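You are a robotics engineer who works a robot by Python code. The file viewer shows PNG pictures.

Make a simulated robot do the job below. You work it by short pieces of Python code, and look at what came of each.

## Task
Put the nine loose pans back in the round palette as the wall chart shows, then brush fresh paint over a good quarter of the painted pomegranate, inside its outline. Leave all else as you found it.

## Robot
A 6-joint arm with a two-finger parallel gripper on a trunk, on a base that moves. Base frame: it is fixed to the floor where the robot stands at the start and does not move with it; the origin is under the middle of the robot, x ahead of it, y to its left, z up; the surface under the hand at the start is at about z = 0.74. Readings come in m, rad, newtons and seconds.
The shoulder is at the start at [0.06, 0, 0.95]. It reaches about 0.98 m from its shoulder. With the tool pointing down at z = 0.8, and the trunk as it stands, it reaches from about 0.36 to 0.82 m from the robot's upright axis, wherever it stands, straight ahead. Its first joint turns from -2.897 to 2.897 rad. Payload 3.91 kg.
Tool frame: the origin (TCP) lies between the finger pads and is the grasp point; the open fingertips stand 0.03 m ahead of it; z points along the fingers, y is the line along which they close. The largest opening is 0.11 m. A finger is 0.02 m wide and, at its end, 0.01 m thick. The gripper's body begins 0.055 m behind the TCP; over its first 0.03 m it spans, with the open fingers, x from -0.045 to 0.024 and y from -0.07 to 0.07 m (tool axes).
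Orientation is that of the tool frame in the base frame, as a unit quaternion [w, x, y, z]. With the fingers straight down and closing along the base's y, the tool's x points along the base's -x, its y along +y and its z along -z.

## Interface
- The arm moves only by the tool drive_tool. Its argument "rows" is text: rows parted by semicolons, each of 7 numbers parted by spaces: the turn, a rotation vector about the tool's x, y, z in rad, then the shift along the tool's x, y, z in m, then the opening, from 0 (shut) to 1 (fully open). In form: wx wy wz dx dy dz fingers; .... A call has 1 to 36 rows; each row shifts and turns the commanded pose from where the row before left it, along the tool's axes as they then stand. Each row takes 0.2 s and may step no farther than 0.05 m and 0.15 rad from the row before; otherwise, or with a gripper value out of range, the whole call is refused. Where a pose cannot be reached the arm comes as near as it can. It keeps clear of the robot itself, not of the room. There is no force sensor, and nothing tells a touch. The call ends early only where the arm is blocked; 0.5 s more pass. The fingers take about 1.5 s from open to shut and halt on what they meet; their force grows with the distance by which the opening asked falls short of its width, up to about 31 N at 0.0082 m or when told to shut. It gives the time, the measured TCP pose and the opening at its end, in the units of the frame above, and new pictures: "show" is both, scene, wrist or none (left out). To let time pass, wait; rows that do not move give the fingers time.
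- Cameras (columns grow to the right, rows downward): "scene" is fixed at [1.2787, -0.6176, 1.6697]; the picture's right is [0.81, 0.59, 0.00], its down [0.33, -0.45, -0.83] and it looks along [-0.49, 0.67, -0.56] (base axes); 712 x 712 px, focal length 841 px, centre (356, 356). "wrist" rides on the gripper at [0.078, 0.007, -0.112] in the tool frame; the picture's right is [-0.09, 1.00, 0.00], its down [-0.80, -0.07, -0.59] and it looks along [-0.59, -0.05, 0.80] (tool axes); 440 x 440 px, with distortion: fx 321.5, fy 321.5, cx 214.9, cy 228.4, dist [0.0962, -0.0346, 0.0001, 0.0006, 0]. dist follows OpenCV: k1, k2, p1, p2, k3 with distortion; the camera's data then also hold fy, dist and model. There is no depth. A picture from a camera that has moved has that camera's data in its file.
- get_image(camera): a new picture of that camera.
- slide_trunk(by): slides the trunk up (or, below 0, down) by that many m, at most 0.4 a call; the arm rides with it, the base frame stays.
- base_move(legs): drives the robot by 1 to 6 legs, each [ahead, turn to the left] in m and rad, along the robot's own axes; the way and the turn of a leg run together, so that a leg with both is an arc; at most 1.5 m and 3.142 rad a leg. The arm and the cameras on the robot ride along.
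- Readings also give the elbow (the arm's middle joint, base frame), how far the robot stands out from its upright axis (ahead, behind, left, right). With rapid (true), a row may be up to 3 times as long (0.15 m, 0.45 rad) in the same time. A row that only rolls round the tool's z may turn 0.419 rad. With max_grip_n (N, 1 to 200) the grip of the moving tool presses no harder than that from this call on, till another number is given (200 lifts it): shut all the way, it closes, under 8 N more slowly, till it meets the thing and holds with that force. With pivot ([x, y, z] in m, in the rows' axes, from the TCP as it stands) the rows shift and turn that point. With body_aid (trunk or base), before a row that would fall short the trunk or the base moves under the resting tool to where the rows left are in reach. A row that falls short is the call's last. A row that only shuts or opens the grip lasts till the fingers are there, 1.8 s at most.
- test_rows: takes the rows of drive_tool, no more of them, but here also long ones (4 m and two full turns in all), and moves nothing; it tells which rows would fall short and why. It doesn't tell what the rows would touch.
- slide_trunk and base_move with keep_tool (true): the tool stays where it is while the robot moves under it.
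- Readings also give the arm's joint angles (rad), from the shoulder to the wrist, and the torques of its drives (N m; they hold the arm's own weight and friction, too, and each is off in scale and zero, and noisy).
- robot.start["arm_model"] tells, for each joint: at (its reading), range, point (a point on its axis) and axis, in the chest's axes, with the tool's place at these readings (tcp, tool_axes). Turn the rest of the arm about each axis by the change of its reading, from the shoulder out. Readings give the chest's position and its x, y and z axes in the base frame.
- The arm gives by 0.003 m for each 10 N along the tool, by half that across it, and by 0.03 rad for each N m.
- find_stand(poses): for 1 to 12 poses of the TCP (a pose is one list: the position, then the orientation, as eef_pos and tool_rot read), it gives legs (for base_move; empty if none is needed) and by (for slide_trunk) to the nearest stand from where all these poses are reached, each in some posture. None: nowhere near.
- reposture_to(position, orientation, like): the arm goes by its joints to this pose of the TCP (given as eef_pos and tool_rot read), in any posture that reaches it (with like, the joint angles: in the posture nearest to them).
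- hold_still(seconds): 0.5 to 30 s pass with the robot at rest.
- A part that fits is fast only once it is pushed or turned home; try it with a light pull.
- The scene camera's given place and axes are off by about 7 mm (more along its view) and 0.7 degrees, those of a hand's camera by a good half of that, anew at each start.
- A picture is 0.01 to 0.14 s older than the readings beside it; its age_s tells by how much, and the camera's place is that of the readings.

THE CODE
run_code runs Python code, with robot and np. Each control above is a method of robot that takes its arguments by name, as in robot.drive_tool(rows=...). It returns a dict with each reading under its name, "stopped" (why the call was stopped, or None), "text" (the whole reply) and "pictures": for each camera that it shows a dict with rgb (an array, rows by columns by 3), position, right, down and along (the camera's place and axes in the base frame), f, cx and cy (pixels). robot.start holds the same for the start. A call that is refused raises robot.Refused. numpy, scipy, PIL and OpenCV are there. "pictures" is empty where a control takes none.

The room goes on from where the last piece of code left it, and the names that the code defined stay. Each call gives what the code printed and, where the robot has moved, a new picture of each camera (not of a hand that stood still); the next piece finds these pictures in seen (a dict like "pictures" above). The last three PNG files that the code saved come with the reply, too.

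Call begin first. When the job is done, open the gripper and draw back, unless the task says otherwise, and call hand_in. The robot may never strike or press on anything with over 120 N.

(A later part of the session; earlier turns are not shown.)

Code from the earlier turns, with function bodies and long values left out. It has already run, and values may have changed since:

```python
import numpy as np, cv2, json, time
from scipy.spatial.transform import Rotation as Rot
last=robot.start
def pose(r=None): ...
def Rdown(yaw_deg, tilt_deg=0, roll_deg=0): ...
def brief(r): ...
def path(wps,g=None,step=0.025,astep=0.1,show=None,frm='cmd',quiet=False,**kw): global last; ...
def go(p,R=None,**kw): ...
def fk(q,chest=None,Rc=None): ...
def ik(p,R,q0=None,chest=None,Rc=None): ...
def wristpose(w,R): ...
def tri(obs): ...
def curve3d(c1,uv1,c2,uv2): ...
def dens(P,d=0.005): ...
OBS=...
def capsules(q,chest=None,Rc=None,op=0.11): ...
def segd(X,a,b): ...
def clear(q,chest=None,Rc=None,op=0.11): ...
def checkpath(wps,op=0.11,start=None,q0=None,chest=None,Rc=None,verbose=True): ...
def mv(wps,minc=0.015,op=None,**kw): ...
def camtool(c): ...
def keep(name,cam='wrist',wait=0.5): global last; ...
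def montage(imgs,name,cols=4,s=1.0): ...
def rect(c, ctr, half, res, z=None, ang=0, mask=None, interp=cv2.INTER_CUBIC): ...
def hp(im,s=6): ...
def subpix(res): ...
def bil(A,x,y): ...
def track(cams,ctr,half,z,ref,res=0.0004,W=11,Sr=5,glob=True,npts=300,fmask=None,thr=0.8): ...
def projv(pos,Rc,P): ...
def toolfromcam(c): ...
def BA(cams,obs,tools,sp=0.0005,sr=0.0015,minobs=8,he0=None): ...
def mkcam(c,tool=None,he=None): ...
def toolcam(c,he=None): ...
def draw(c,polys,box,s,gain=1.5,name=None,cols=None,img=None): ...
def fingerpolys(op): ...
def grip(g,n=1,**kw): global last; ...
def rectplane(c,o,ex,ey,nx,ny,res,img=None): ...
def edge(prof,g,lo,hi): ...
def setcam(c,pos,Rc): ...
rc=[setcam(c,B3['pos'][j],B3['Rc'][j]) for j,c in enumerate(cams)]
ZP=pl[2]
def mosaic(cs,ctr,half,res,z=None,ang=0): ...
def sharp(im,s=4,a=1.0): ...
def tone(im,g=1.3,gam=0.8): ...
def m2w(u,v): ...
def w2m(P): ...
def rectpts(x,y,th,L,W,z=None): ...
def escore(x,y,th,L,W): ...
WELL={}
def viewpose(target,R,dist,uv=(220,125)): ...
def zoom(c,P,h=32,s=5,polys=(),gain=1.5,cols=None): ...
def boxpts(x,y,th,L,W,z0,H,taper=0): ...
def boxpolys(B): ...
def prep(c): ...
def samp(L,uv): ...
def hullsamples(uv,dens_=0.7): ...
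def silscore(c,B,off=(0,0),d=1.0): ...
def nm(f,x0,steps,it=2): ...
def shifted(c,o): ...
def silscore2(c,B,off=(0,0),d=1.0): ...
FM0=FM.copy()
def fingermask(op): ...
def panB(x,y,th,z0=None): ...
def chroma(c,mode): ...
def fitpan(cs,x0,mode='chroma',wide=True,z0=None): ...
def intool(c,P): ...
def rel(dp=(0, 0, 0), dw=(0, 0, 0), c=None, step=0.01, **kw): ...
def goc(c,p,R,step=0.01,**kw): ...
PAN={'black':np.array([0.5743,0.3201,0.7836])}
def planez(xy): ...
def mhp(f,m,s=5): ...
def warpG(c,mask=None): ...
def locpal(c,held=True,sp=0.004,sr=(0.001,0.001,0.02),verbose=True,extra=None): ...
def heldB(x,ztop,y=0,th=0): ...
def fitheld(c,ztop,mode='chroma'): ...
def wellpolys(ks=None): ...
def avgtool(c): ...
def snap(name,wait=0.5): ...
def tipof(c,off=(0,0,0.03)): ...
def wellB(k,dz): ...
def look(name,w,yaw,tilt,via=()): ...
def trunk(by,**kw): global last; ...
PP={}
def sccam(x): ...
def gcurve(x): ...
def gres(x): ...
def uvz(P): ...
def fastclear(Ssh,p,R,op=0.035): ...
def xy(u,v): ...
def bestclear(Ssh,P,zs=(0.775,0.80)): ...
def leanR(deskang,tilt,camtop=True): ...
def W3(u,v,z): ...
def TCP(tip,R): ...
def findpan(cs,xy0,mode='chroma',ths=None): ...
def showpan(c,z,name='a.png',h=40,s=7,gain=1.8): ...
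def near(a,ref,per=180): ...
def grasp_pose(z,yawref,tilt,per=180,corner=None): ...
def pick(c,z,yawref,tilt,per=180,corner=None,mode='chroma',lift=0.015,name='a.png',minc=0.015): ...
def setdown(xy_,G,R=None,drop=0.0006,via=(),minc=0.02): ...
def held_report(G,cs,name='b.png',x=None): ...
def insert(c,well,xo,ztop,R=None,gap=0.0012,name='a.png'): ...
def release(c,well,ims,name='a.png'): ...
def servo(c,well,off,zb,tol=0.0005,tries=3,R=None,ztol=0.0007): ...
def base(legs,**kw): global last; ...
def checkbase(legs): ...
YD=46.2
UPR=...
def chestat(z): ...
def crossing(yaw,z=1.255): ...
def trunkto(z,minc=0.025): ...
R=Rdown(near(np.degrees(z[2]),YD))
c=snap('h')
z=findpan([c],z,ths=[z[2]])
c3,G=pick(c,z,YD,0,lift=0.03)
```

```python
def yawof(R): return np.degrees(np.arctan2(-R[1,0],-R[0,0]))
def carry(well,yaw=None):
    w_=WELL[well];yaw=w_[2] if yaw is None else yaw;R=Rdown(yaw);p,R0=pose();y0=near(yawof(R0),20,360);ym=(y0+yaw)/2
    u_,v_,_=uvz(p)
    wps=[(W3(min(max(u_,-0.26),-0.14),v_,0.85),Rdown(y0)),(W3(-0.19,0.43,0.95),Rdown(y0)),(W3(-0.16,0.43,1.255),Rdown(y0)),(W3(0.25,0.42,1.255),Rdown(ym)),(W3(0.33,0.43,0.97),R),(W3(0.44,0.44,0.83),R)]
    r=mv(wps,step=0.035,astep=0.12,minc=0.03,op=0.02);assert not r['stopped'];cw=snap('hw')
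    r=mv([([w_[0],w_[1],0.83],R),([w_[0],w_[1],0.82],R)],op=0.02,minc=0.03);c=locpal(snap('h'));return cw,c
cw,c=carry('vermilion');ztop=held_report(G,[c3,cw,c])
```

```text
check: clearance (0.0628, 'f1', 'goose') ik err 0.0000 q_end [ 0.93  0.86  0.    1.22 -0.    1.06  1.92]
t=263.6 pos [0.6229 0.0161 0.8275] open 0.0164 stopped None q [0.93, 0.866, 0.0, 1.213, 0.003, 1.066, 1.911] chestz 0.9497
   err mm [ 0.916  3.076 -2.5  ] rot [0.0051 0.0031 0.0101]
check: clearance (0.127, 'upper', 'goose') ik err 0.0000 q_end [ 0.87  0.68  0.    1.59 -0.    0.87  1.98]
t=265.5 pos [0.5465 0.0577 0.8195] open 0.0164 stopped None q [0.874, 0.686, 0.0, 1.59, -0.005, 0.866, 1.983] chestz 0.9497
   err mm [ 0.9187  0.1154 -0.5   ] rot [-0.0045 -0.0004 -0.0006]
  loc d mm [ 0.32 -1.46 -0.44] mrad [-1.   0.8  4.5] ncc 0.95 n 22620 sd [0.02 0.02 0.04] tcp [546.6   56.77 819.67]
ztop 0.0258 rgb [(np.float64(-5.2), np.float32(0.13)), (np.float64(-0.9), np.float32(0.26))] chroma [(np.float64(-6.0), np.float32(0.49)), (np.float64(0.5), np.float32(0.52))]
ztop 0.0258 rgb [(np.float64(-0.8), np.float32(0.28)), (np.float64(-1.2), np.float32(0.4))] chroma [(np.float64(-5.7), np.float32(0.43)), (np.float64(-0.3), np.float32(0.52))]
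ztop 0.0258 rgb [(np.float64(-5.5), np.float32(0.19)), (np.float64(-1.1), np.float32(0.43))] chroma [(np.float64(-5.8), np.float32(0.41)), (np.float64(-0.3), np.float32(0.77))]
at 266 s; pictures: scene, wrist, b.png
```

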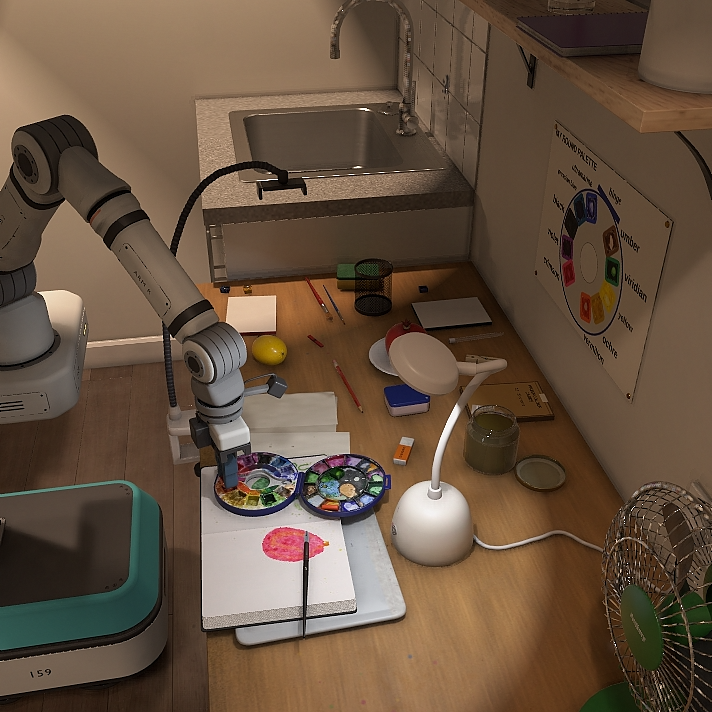

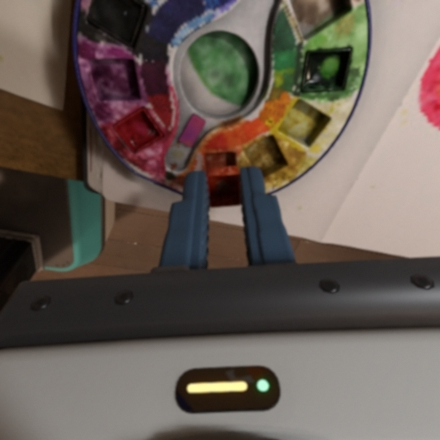

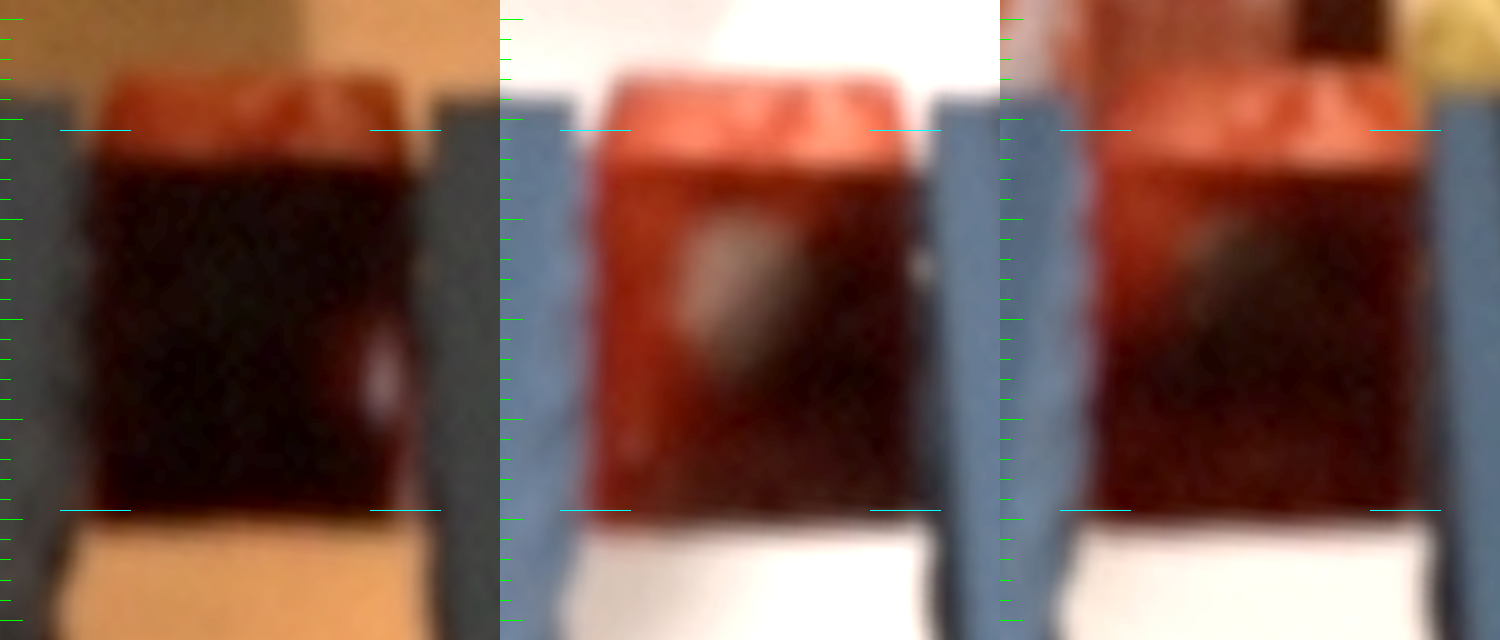

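```python
c,ims,sh=insert(c,'vermilion',-0.001,ztop)
if abs(sh[1])<1.0: c=release(c,'vermilion',ims)
else: montage(ims,'a.png',2)
```

```text
zb 4.0 err mm [0.16 0.51 0.14] rot [-5.4  1.1  2.6] ncc 0.94 d [ 0.2 -0.1 -1.4] tq -29.7 -5.89
  zb 1.2 err mm [ 0.24  0.53 -0.25] rot [-6.   1.2  2.5] ncc 0.94 d [ 0.1 -0.2 -0.3] tq -29.35 -5.66
  zb 1.2 err mm [-0.48 -0.02 -0.48] rot [-5.6  1.1  2.4] ncc 0.94 d [ 0.4 -0.2 -0.9] tq -29.31 -6.26
  zb -1.8 err mm [-0.31  0.07  0.66] rot [-5.7  0.7  2.6] ncc 0.94 d [ 0.6 -0.2 -0.6] tq -29.28 -6.28
  zb -3.6 err mm [ 0.37 -0.63  0.2 ] rot [-5.3  0.7  1.8] ncc 0.94 d [-0.1  0.1 -0.4] tq -29.63 -6.11
  shift in grip px -0.1 -0.1 (0.99) open 0.0164
  loc d mm [-0.27  0.07 -0.84] mrad [-1.3  0.5  3.6] ncc 0.94 n 25538 sd [0.01 0.01 0.03] tcp [546.03  59.08 816.3 ]
at 275 s; pictures: scene, wrist, a.png
```

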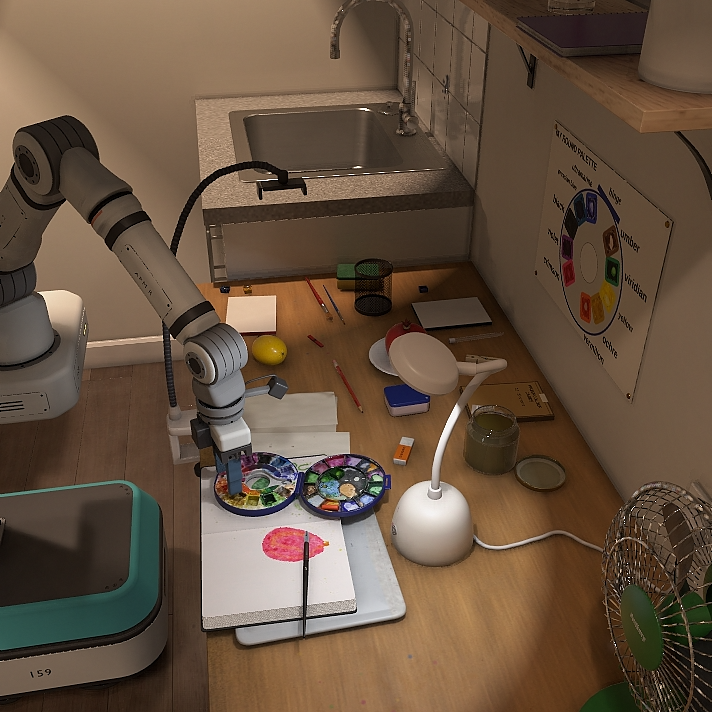

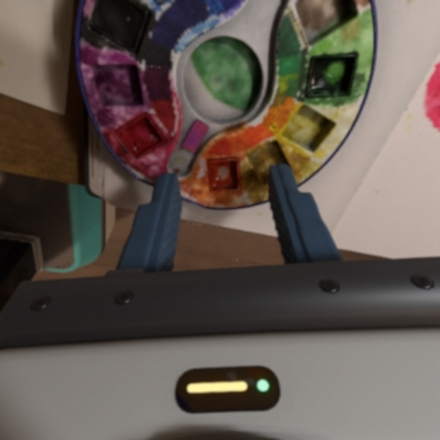

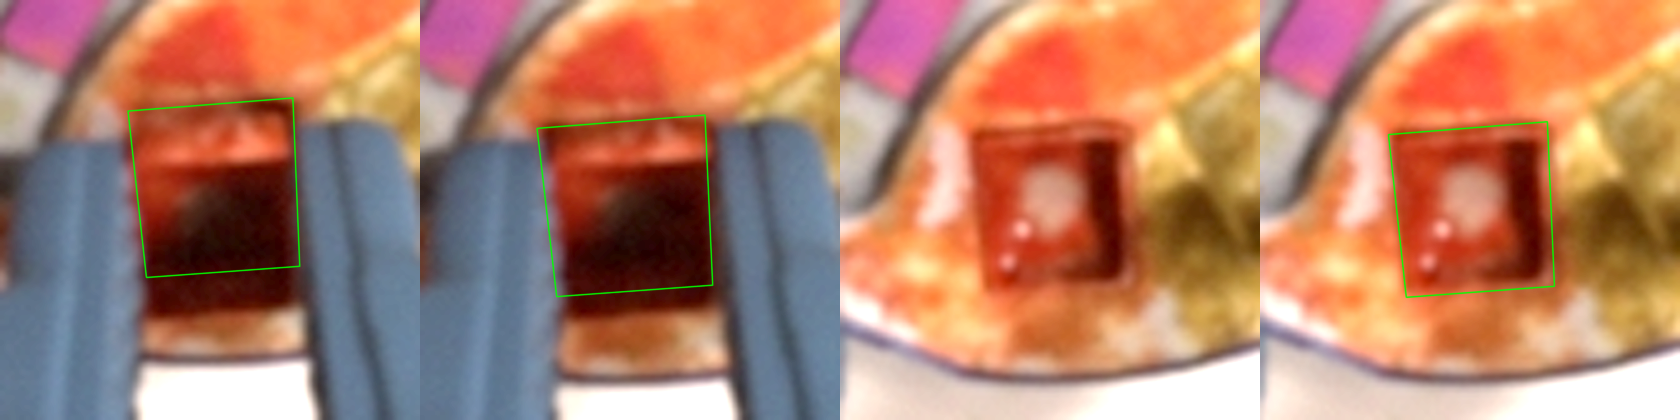

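```python
def back(yaw):
    p,R0=pose();y0=near(yawof(R0),20,360);ym=(y0+yaw)/2
    wps=[(p+[0,0,0.05],None),(W3(0.33,0.43,0.97),Rdown(y0)),(W3(0.25,0.42,1.255),Rdown(ym)),(W3(-0.16,0.43,1.255),Rdown(yaw)),(W3(-0.19,0.43,0.95),Rdown(yaw))]
    r=mv(wps,step=0.04,astep=0.12,minc=0.03,op=0.045,g=0.03/0.11);assert not r['stopped']
z=PAN['yellow'];yw=near(np.degrees(z[2]),YD);back(yw);R=Rdown(yw)
r=mv([(W3(-0.12,0.42,0.83),R),([z[0],z[1],0.80],R)],minc=0.03,op=0.03);c=snap('h');z=findpan([c],z,ths=[z[2]])
c3,G=pick(c,z,yw,0,lift=0.025);ztop=held_report(G,[c3])
```

```text
check: clearance (0.0631, 'f1', 'goose') ik err 0.0000 q_end [-0.23  0.11  0.    2.1  -0.    0.94 -0.24]
t=283.7 pos [0.1597 0.4391 0.9514] open 0.03 stopped None q [-0.236, 0.098, 0.0, 2.103, -0.005, 0.937, -0.234] chestz 0.9497
   err mm [-0.756 -2.668  1.4  ] rot [ 0.0008 -0.0044 -0.0003]
check: clearance (0.044, 'fore', 'goose') ik err 0.0000 q_end [ 0.12  0.34  0.    2.32 -0.    0.49 -0.6 ]
t=286.1 pos [0.2472 0.3345 0.7983] open 0.03 stopped None q [0.12, 0.344, 0.0, 2.314, 0.003, 0.489, -0.595] chestz 0.9497
   err mm [-1.0962  1.112  -1.7   ] rot [-0.002   0.006  -0.0019]
fit [0.2483 0.3323] th 70.7 score -0.477 []
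check: clearance (0.0436, 'fore', 'goose') ik err 0.0000 q_end [ 0.12  0.34  0.    2.32 -0.    0.48 -0.55]
 hover err [ 0.3 -0.1 12.5] [0.2473 0.3323 1.2203] -0.4783792071794279
 low err [1.  0.1 0. ]
 opening 0.016 grasp tcp z 0.7752
ztop 0.0260 rgb [(np.float64(-4.8), np.float32(0.24)), (np.float64(-0.4), np.float32(0.25))] chroma [(np.float64(-5.1), np.float32(0.26)), (np.float64(0.0), np.float32(0.45))]
at 293 s; pictures: scene, wrist, a.png, b.png
```

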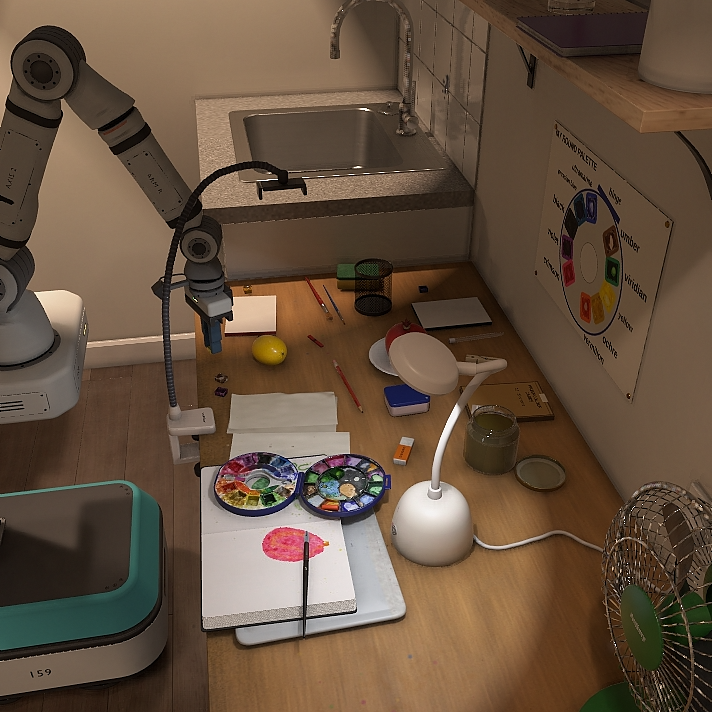

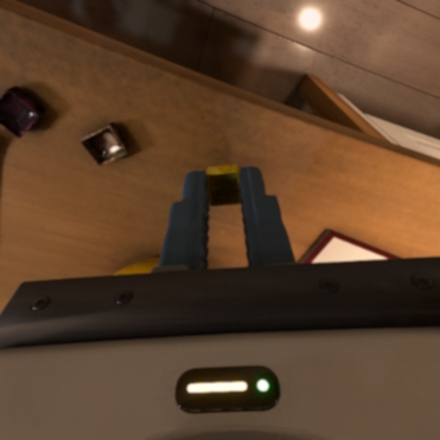

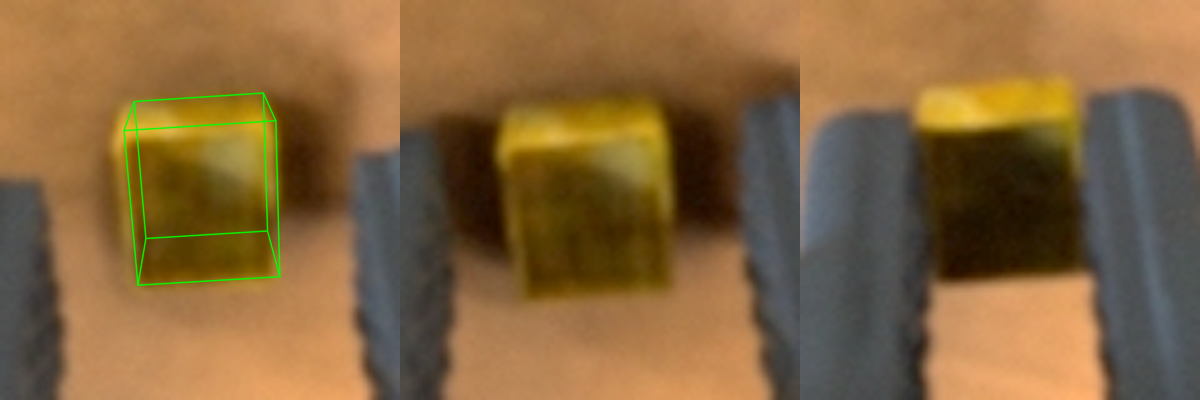

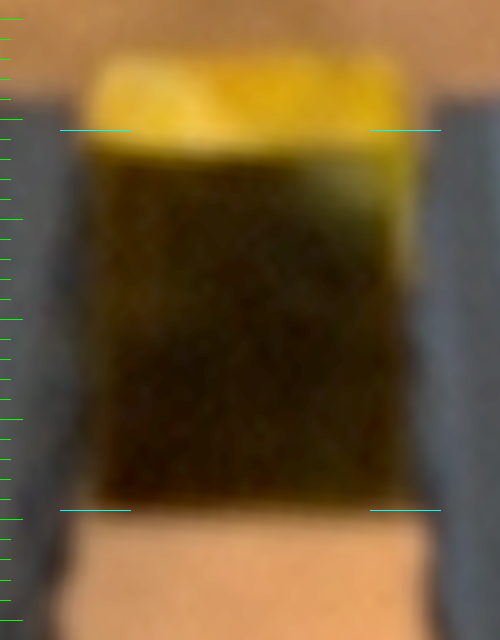

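```python
cY=c3
cw,c=carry('yellow');ztop=held_report(G,[c3,cw,c])
```

```text
check: clearance (0.0544, 'fore', 'goose') ik err 0.0000 q_end [ 0.93  0.86  0.    1.22 -0.    1.06  0.93]
t=302.9 pos [0.6213 0.0126 0.8326] open 0.016 stopped None q [0.934, 0.85, 0.0, 1.23, -0.005, 1.058, 0.941] chestz 0.9497
   err mm [-0.684 -0.424  2.6  ] rot [-0.0037 -0.0024 -0.0062]
check: clearance (0.1223, 'upper', 'goose') ik err 0.0000 q_end [ 0.87  0.79  0.    1.38 -0.    0.97  1.  ]
t=304.6 pos [0.5968 0.0568 0.8184] open 0.016 stopped None q [0.871, 0.799, 0.0, 1.37, 0.002, 0.976, 0.991] chestz 0.9497
   err mm [ 1.7032  0.2379 -1.6   ] rot [0.003  0.0052 0.0027]
  loc d mm [ 0.27 -0.38 -0.3 ] mrad [-1.  -0.2  3. ] ncc 0.93 n 22636 sd [0.02 0.02 0.04] tcp [597.19  56.74 818.69]
ztop 0.0260 rgb [(np.float64(-4.8), np.float32(0.24)), (np.float64(-0.4), np.float32(0.25))] chroma [(np.float64(-5.1), np.float32(0.26)), (np.float64(0.0), np.float32(0.45))]
ztop 0.0260 rgb [(np.float64(-0.2), np.float32(0.43)), (np.float64(-0.4), np.float32(0.52))] chroma [(np.float64(-0.8), np.float32(0.37)), (np.float64(0.5), np.float32(0.59))]
ztop 0.0260 rgb [(np.float64(0.0), np.float32(0.08)), (np.float64(-0.2), np.float32(0.44))] chroma [(np.float64(0.4), np.float32(0.18)), (np.float64(0.4), np.float32(0.58))]
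at 305 s; pictures: scene, wrist, b.png
```

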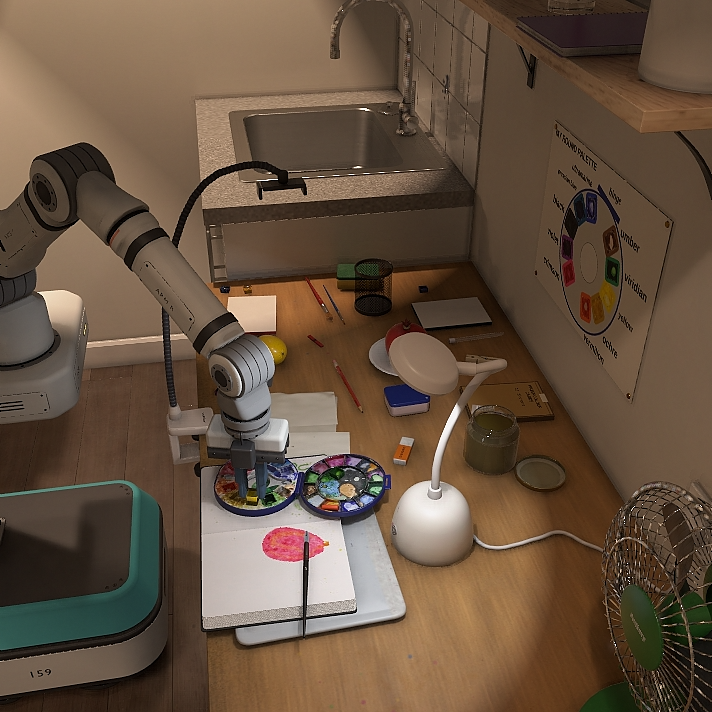

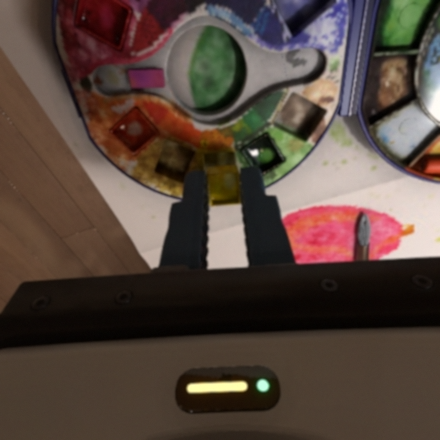

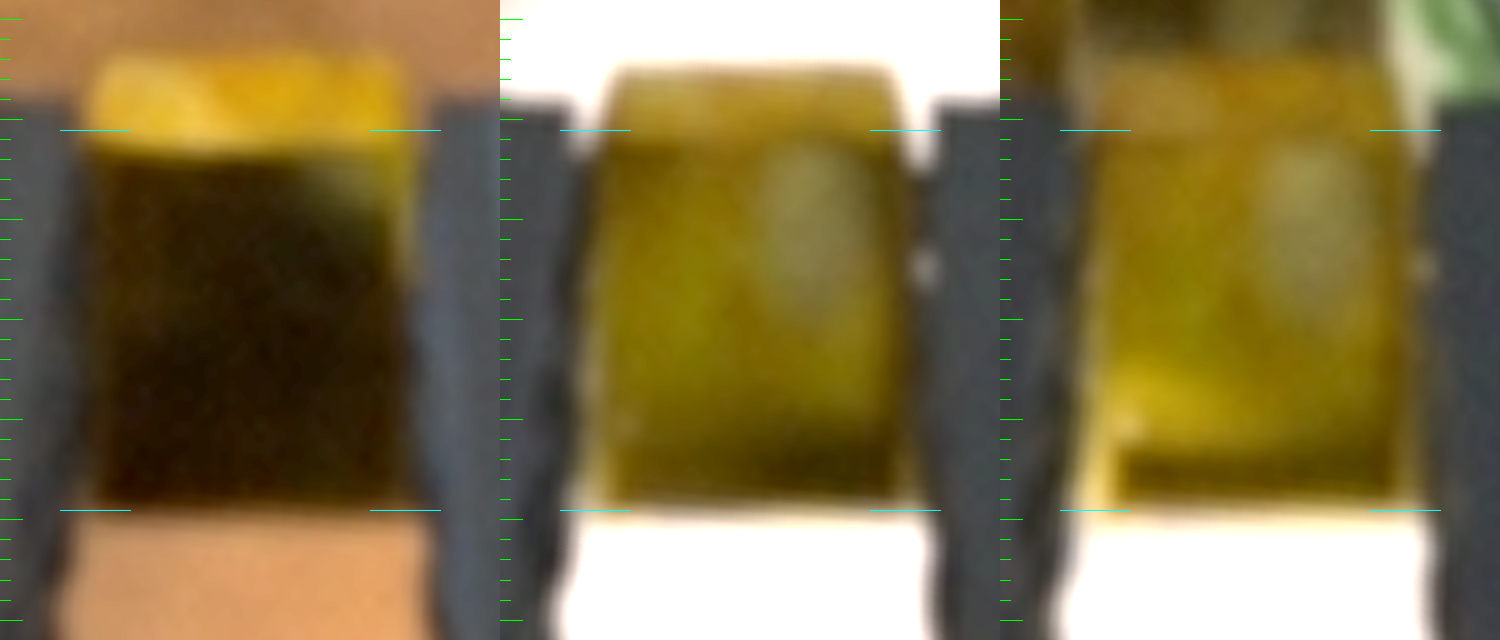

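```python
c,ims,sh=insert(c,'yellow',-0.0003,ztop)
if abs(sh[1])<1.0: c=release(c,'yellow',ims)
else: montage(ims,'a.png',2)
for k in ('umber','violet'): PAN[k]=findpan([cY],PP[k],'rgb')
montage([zoom(cY,[*PAN[k][:2],0.748],30,7,pp,1.8) for k in ('umber','violet') for pp in ((),boxpolys(panB(*PAN[k])))],'b.png',4)
OBX=np.concatenate([X for X,_ in OBS.values()]);OBR=np.concatenate([np.full(len(X),r_) for X,r_ in OBS.values()])
sh_=np.array(last['chest position'])+0.06*np.array(last['chest axes'][0])
for k in ('umber','violet'):
  for cz in (0.62,0.7,0.8,0.95):
    o=[]
    for d in range(4):
        for tl_ in (-40,-30,-20,-10,0,10,20,30,40):
            yw=np.degrees(PAN[k][2])+90*d;p,R=grasp_pose(PAN[k],yw,tl_,90)
            cl=min(fastclear(np.r_[sh_[:2],cz],p+[0,0,dz],R) for dz in (0,0.02));o.append((cl,int(near(yw,0,360)),tl_,d%2))
    print(k,cz,sorted(o,reverse=True)[:5])
```

```text
zb 4.0 err mm [0.35 0.3  0.14] rot [-0.6  2.5  4.7] ncc 0.92 d [ 0.6 -0.2 -0.5] tq -32.2 -6.74
  zb 1.2 err mm [-0.37 -0.25 -0.25] rot [0.4 3.1 4.8] ncc 0.92 d [ 0.9 -0.3 -0.6] tq -31.39 -6.4
  zb -1.8 err mm [-0.18 -0.13  2.65] rot [0.2 1.3 4.6] ncc 0.92 d [ 0.5 -0.7 -0.7] tq -28.64 -5.4
  zb -3.8 err mm [-0.08  0.    2.59] rot [-1.6 -0.1  4.4] ncc 0.92 d [ 0.1  0.6 -1.4] tq -25.29 -4.47
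  zb -3.8 err mm [-0.04  0.15 -0.71] rot [-0.2 -0.5  2.7] ncc 0.92 d [ 0.4  0.2 -0.6] tq -26.33 -4.47
  shift in grip px -1.5 2.1 (0.65) open 0.0162
fit [0.3032 0.2958] th 89.8 score -0.377 [(89, -0.377), (177, -0.327), (169, -0.312)]
fit [0.332 0.261] th 15.9 score -0.296 [(93, -0.259), (90, -0.258), (156, -0.239)]
umber 0.62 [((0.06, 'body'), 179, -40, 1), ((0.056, 'body'), 179, -30, 1), ((0.056, 'body'), 0, 40, 1), ((0.051, 'body'), 0, 30, 1), ((0.051, 'body'), -90, 10, 0)]
umber 0.7 [((0.06, 'body'), 179, -40, 1), ((0.056, 'body'), 179, -30, 1), ((0.056, 'body'), 0, 40, 1), ((0.051, 'body'), 0, 30, 1), ((0.048, 'wrist'), 179, -20, 1)]
umber 0.8 [((0.056, 'body'), 179, -30, 1), ((0.051, 'body'), 0, 30, 1), ((0.048, 'wrist'), 179, -20, 1), ((0.046, 'body'), 0, 20, 1), ((0.038, 'body'), -90, 20, 0)]
umber 0.95 [((0.048, 'wrist'), 179, -20, 1), ((0.046, 'body'), 0, 20, 1), ((0.024, 'body'), -90, 30, 0), ((0.023, 'fore'), -90, 20, 0), ((0.021, 'fore'), 179, -10, 1)]
violet 0.62 [((0.041, 'cam'), -74, 20, 1), ((0.03, 'cam'), 105, -20, 1), ((0.025, 'body'), -164, -40, 0), ((0.023, 'body'), 105, -30, 1), ((0.022, 'fore'), -74, 10, 1)]
violet 0.7 [((0.041, 'cam'), -74, 20, 1), ((0.03, 'cam'), 105, -20, 1), ((0.025, 'body'), -164, -40, 0), ((0.023, 'body'), 105, -30, 1), ((0.021, 'cam'), -74, 30, 1)]
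violet 0.8 [((0.027, 'fore'), 105, -20, 1), ((0.027, 'fore'), -74, 20, 1), ((0.023, 'body'), 105, -30, 1), ((0.021, 'cam'), -74, 30, 1), ((0.016, 'body'), -164, -30, 0)]
violet 0.95 [((0.022, 'fore'), 105, -30, 1), ((0.021, 'cam'), -74, 30, 1), ((0.005, 'body'), 105, -40, 1), ((0.003, 'cam'), -74, 40, 1), ((0.001, 'fore'), 105, -20, 1)]
at 310 s; pictures: scene, wrist, a.png, b.png
```

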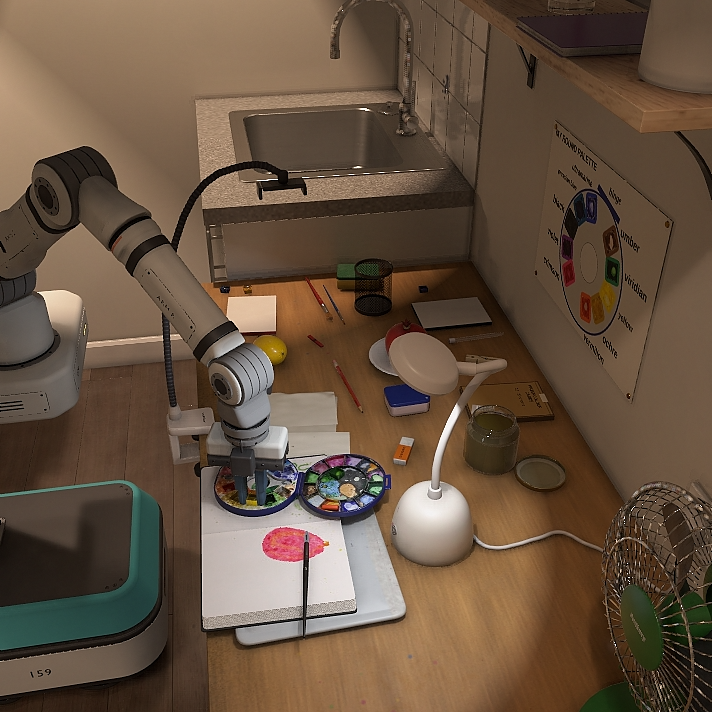

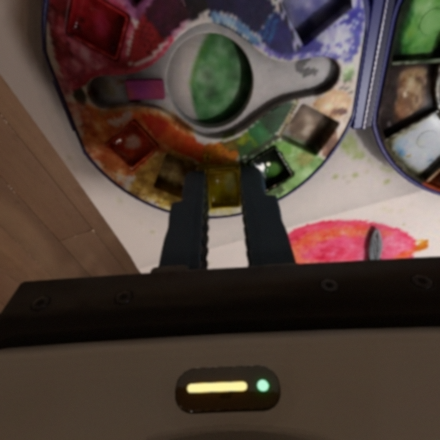

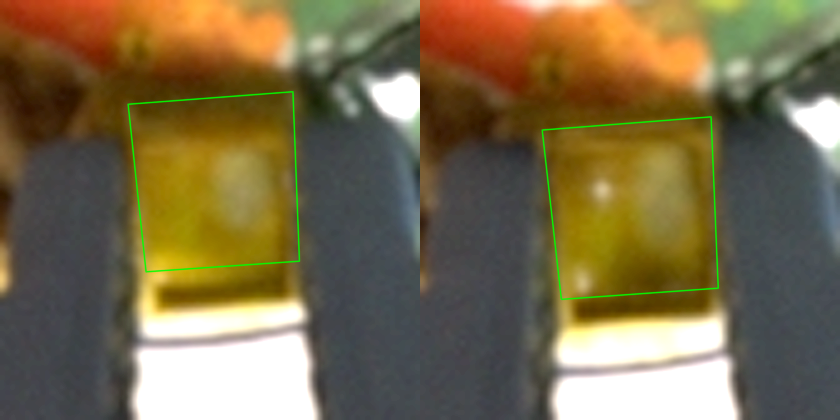

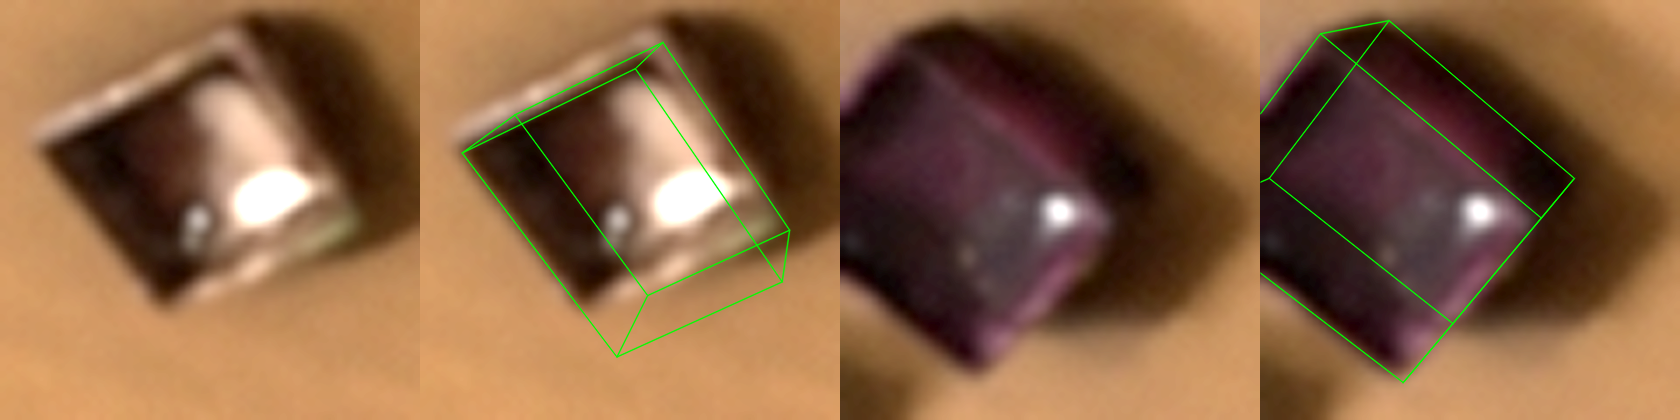

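```python
cb=c
r=rel([0,0,0.015],c=c,step=0.004,quiet=True);c=locpal(snap('h'))
R=pose()[1];r=mv((W3(0.44,0.44,0.83),Rdown(WELL['yellow'][2])),op=0.02);cw2=snap('hw')
held_report(G,[cw,cb,cw2])
montage([zoom(c,wellB('yellow',0)[4:].mean(0),42,6,(),2.2),zoom(c,wellB('yellow',0)[4:].mean(0),42,6,wellpolys(['yellow']),2.2)],'a.png',2)
# page height
FM=FM0
cs=[rc[i] for i in (0,1,5,7,12,13,14,15,16)]
o2,F2,D2=track(cs,np.array([0.70,0.03,0.758]),0.07,0.758,7,npts=150,glob=False,Sr=10,thr=0.75)
Pg=[]
for i in range(len(F2)):
    o=o2[o2[:,1]==i]
    if len(o)>=4:
        P_,e=tri([(cs[int(j)],u,v) for j,_,u,v,_ in o])
        if np.abs(e).max()<0.8: Pg.append(P_)
Pg=np.array(Pg);print(Pg)
```

```text
loc d mm [0.37 0.37 0.17] mrad [-1.  -0.4  3.4] ncc 0.92 n 22447 sd [0.02 0.02 0.04] tcp [594.66  56.68 814.82]
check: clearance (0.1186, 'wrist', 'lamphead') ik err 0.0000 q_end [ 0.93  0.85  0.    1.23 -0.    1.06  0.93]
t=313.0 pos [0.6218 0.0147 0.8311] open 0.0162 stopped None q [0.93, 0.855, 0.0, 1.223, -0.005, 1.061, 0.937] chestz 0.9484
   err mm [-0.184  1.676  1.1  ] rot [-0.0037 -0.0024  0.001 ]
ztop 0.0260 rgb [(np.float64(-0.2), np.float32(0.43)), (np.float64(-0.4), np.float32(0.52))] chroma [(np.float64(-0.8), np.float32(0.37)), (np.float64(0.5), np.float32(0.59))]
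ztop 0.0260 rgb [(np.float64(4.4), np.float32(0.07)), (np.float64(-1.9), np.float32(0.37))] chroma [(np.float64(-0.8), np.float32(0.16)), (np.float64(-1.5), np.float32(0.51))]
ztop 0.0260 rgb [(np.float64(-1.9), np.float32(0.39)), (np.float64(-2.2), np.float32(0.53))] chroma [(np.float64(-3.3), np.float32(0.42)), (np.float64(-1.2), np.float32(0.66))]
[[ 0.7222  0.0169  0.7591]
 [ 0.6579  0.0198  0.76  ]
 [ 0.6778  0.0087  0.76  ]
 [ 0.6715 -0.0004  0.76  ]
 [ 0.668   0.0019  0.7598]
 [ 0.6798  0.0262  0.7597]
 [ 0.6574  0.047   0.7612]
 [ 0.6822  0.0294  0.7598]
 [ 0.6558  0.0099  0.7599]
 [ 0.6785  0.0329  0.7599]
 [ 0.6523  0.0158  0.76  ]
 [ 0.6599  0.0338  0.76  ]
 [ 0.6929  0.0154  0.7599]
 [ 0.6891 -0.0053  0.7595]
 [ 0.6502  0.0238  0.7601]
 [ 0.6882  0.0158  0.7599]
 [ 0.713   0.0286  0.7596]
 [ 0.6555  0.0326  0.7601]
 [ 0.6635  0.0099  0.7599]
 [ 0.665   0.0525  0.7608]
 [ 0.6884  0.0262  0.76  ]
 [ 0.6522  0.0278  0.7601]
 [ 0.6695  0.0119  0.7599]
 [ 0.6741  0.0382  0.76  ]
 [ 0.6684  0.0549  0.7609]
 [ 0.7165  0.0258  0.7598]
 [ 0.6737  0.0417  0.76  ]
 [ 0.6607  0.0398  0.7607]
 [ 0.694  -0.0021  0.7593]
 [ 0.6536  0.081   0.7599]
 [ 0.7039  0.0094  0.7601]
 [ 0.6558  0.0282  0.7601]
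 [ 0.7157  0.0148  0.7591]
 [ 0.6525  0.0403  0.7613]
 [ 0.6638  0.0314  0.76  ]
 [ 0.671   0.0059  0.76  ]
 [ 0.6602  0.0048  0.76  ]
 [ 0.6982 -0.0014  0.7591]
 [ 0.6916  0.0006  0.7593]
 [ 0.6591  0.0119  0.7599]
 [ 0.7007  0.0095  0.7596]
 [ 0.7113  0.0218  0.7598]
 [ 0.6698  0.0238  0.7599]
 [ 0.6668  0.0059  0.7599]
 [ 0.6919  0.0201  0.7598]
 [ 0.6736 -0.0052  0.7599]
 [ 0.6758  0.0202  0.7599]
 [ 0.6976  0.0182  0.7599]
 [ 0.7043  0.0142  0.7596]
 [ 0.6838  0.007   0.7599]
 [ 0.6882  0.0115  0.7599]
 [ 0.6748  0.0143  0.7602]
 [ 0.6686  0.0357  0.7599]
 [ 0.6766  0.0031  0.76  ]
 [ 0.652   0.0334  0.76  ]
 [ 0.6662  0.0162  0.76  ]
 [ 0.6849  0.0001  0.7594]
 [ 0.6598  0.0298  0.7601]
 [ 0.6649  0.0377  0.7602]
 [ 0.6701  0.029   0.7599]
 [ 0.6839 -0.0065  0.7596]
 [ 0.6789 -0.0045  0.7596]
 [ 0.7186  0.0209  0.7591]
 [ 0.7056  0.0215  0.76  ]
 [ 0.6631  0.0277  0.7599]
 [ 0.6948  0.0095  0.76  ]
 [ 0.6842  0.0194  0.7599]
 [ 0.7002  0.0146  0.7598]
 [ 0.6793  0.0202  0.76  ]
 [ 0.6607  0.0226  0.76  ]
 [ 0.6646  0.0206  0.7599]
 [ 0.6846  0.0154  0.7599]
 [ 0.6622  0.017   0.76  ]
 [ 0.6937  0.0046  0.7598]
 [ 0.6987  0.0258  0.7601]
 [ 0.6685  0.0417  0.76  ]
 [ 0.6582  0.0155  0.76  ]
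 [ 0.6934  0.0282  0.7599]
 [ 0.7108  0.014   0.7592]
 [ 0.703   0.025   0.7598]
 [ 0.7026  0.0178  0.7598]]
at 313 s; pictures: scene, wrist, b.png, a.png
```

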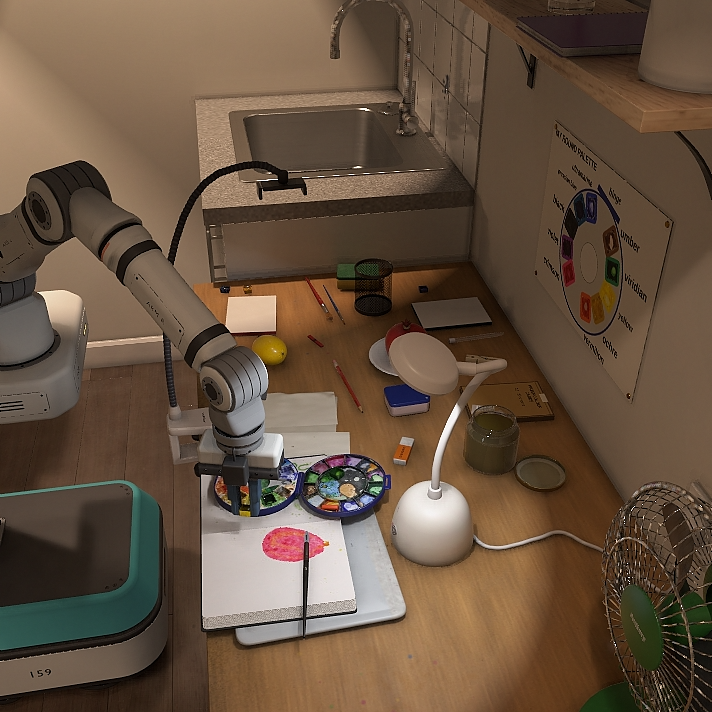

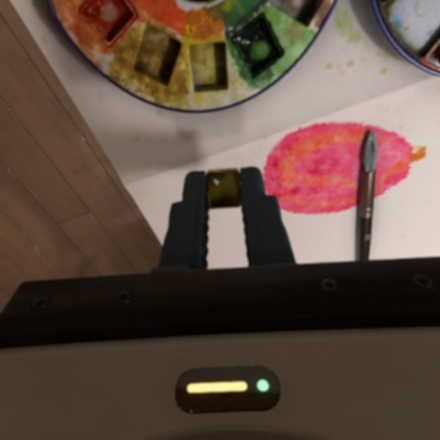

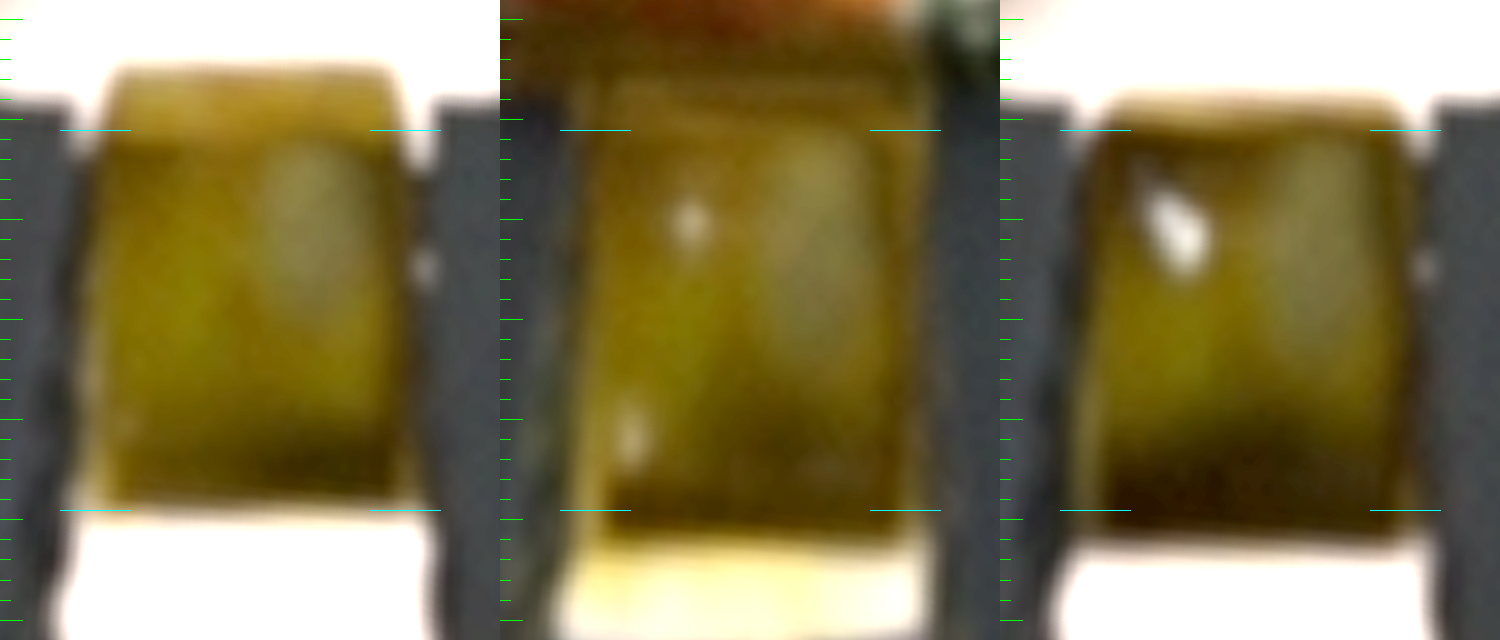

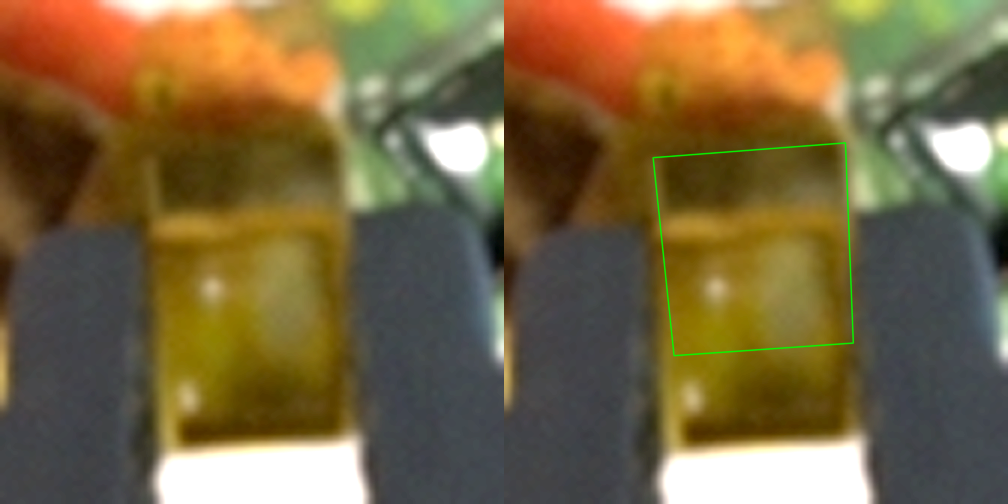

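```python
cl=locpal(cw2)
a=zoom(cl,wellB('yellow',0)[4:].mean(0),45,8,(),1.6);b=zoom(cl,wellB('yellow',0)[4:].mean(0),45,8,wellpolys(['yellow','ochre','viridian'])+[rectpts(*WELL['yellow'][:2],np.radians(WELL['yellow'][2]),0.0205,0.0173,ZP-0.008)],1.6)
montage([a,b],'a.png',2)
w_=WELL['yellow'];ims=[]
for c_ in rc[:16]:
    im=tone(rect(c_,np.array([w_[0],w_[1],planez(w_[:2])[0]]),0.017,0.0001,None,w_[2]),1.5).copy();cv2.rectangle(im,(int(169.5-86.5),int(169.5-102.5)),(int(169.5+86.5),int(169.5+102.5)),(0,255,255),1);ims.append(im)
montage(ims,'b.png',4)
```

```text
loc d mm [ 0.91 -0.35 -0.21] mrad [-0.1  0.   2.1] ncc 0.95 n 12406 sd [0.03 0.03 0.07] tcp [622.76  14.67 830.66]
at 313 s; pictures: a.png, b.png
```

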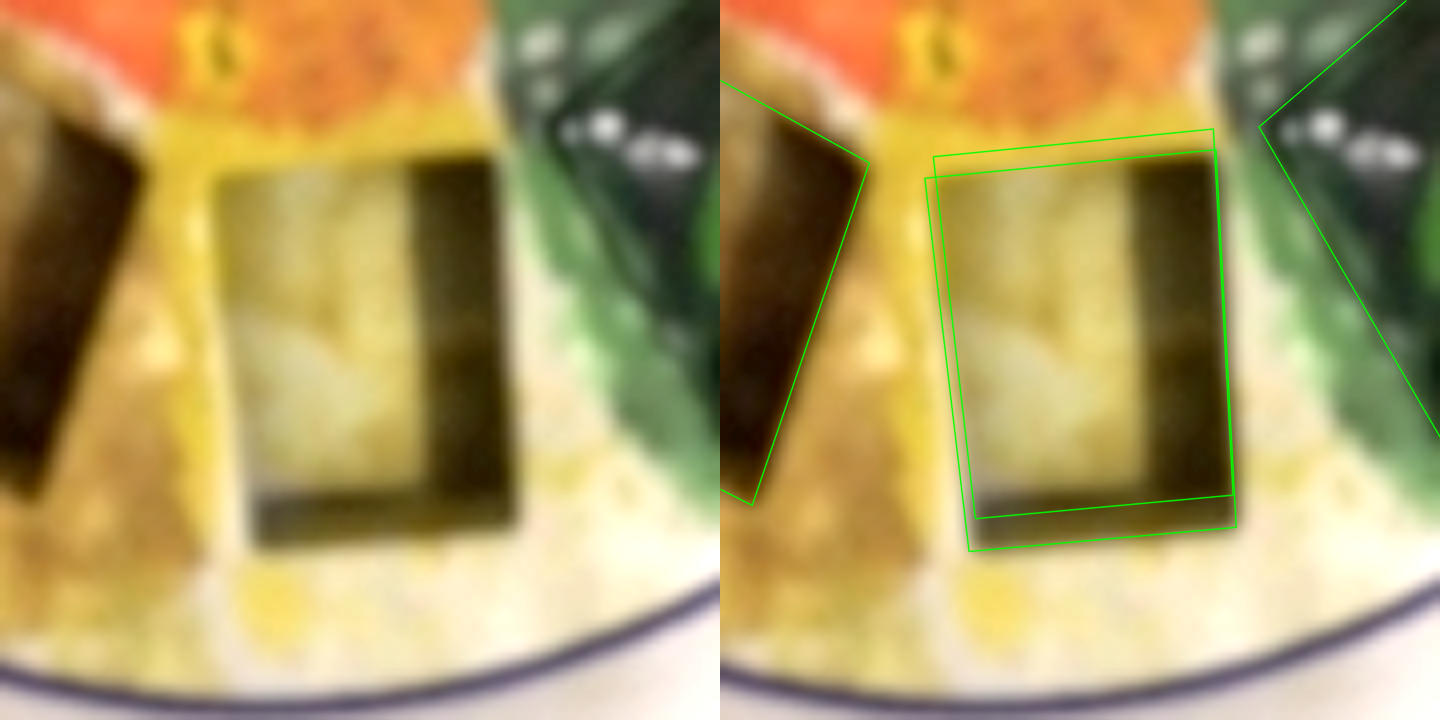

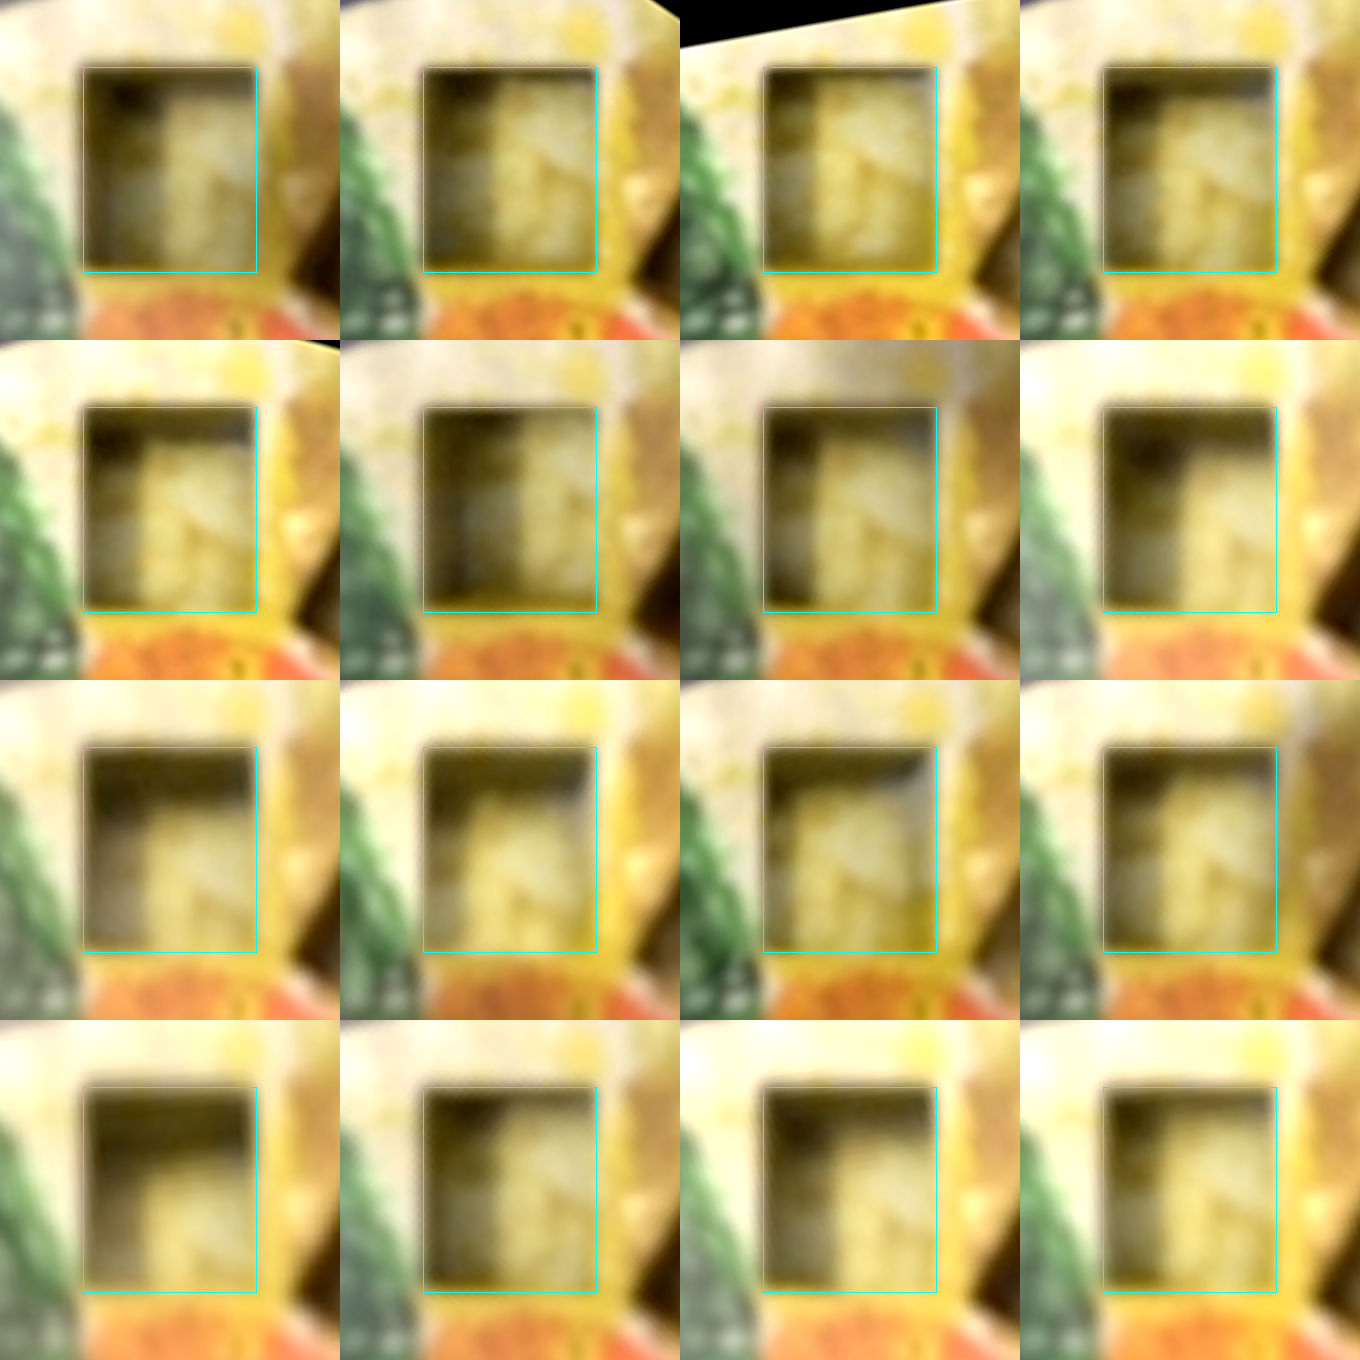

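```python
ZPG=0.7599
SP=np.array([0.615,0.018]);Rs=Rdown(-60.6)
def loc(held=True,verbose=False):
    c=locpal(snap('h'),held=held,verbose=verbose);assert c['ncc']>0.75,c['ncc'];return c
def gov(c,p,R,tol=0.0005,tries=3,held=True):
    p=np.array(p)
    for i in range(tries):
        pm,Rm=c['tool'];big=np.linalg.norm(Rot.from_matrix(Rm@R.T).as_rotvec())>0.014;Rn=R if big else Rm
        o=np.array([0,0,0.03]);d=(p+R@o)-(pm+Rm@o);d=np.where(np.abs(d)<0.0013,d*0.65,d)
        r=goc(c,pm+Rm@o+d-Rn@o,Rn,step=0.005,quiet=True);assert not r['stopped'];c=loc(held);e=tipof(c)-(p+R@o)
        print('  gov err',np.round(e*1000,2),'d',np.round(c['dx'][:3]*1000,1),'ncc %.2f'%c['ncc'],'tq',last['joint torques'][1])
        if np.abs(e).max()<tol: break
    return c
c=gov(cl,[*SP,ZPG+0.042],Rs,0.001,1);c=gov(c,[*SP,ZPG+0.0368],Rs,0.001,1)
r=grip(0.028/0.11,3);r=rel([0,0,0.006],c=c,quiet=True);c=loc(False,True)
z,v=fitpan([c],[SP[0],SP[1],np.radians(-60.6)],'rgb',z0=ZPG);print(z,np.degrees(z[2]),v)
montage([zoom(c,[z[0],z[1],0.765],40,8,pp,1.2) for pp in ((),boxpolys(panB(*z,ZPG)))],'a.png',2)
```

```text
gov err [-0.61 -0.2  -0.73] d [-0.2 -0.1 -0.7] ncc 0.94 tq -33.69
  gov err [-0.52 -0.14  0.18] d [ 0.9 -0.8 -0.6] ncc 0.94 tq -33.92
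  loc d mm [ 0.76  0.11 -1.23] mrad [-0.   0.7  3.5] ncc 0.94 n 15053 sd [0.02 0.02 0.07] tcp [614.59  18.13 802.44]
[ 0.615   0.0168 -1.031 ] -59.073414485620155 -0.40364651313321426
at 319 s; pictures: scene, wrist, a.png
```

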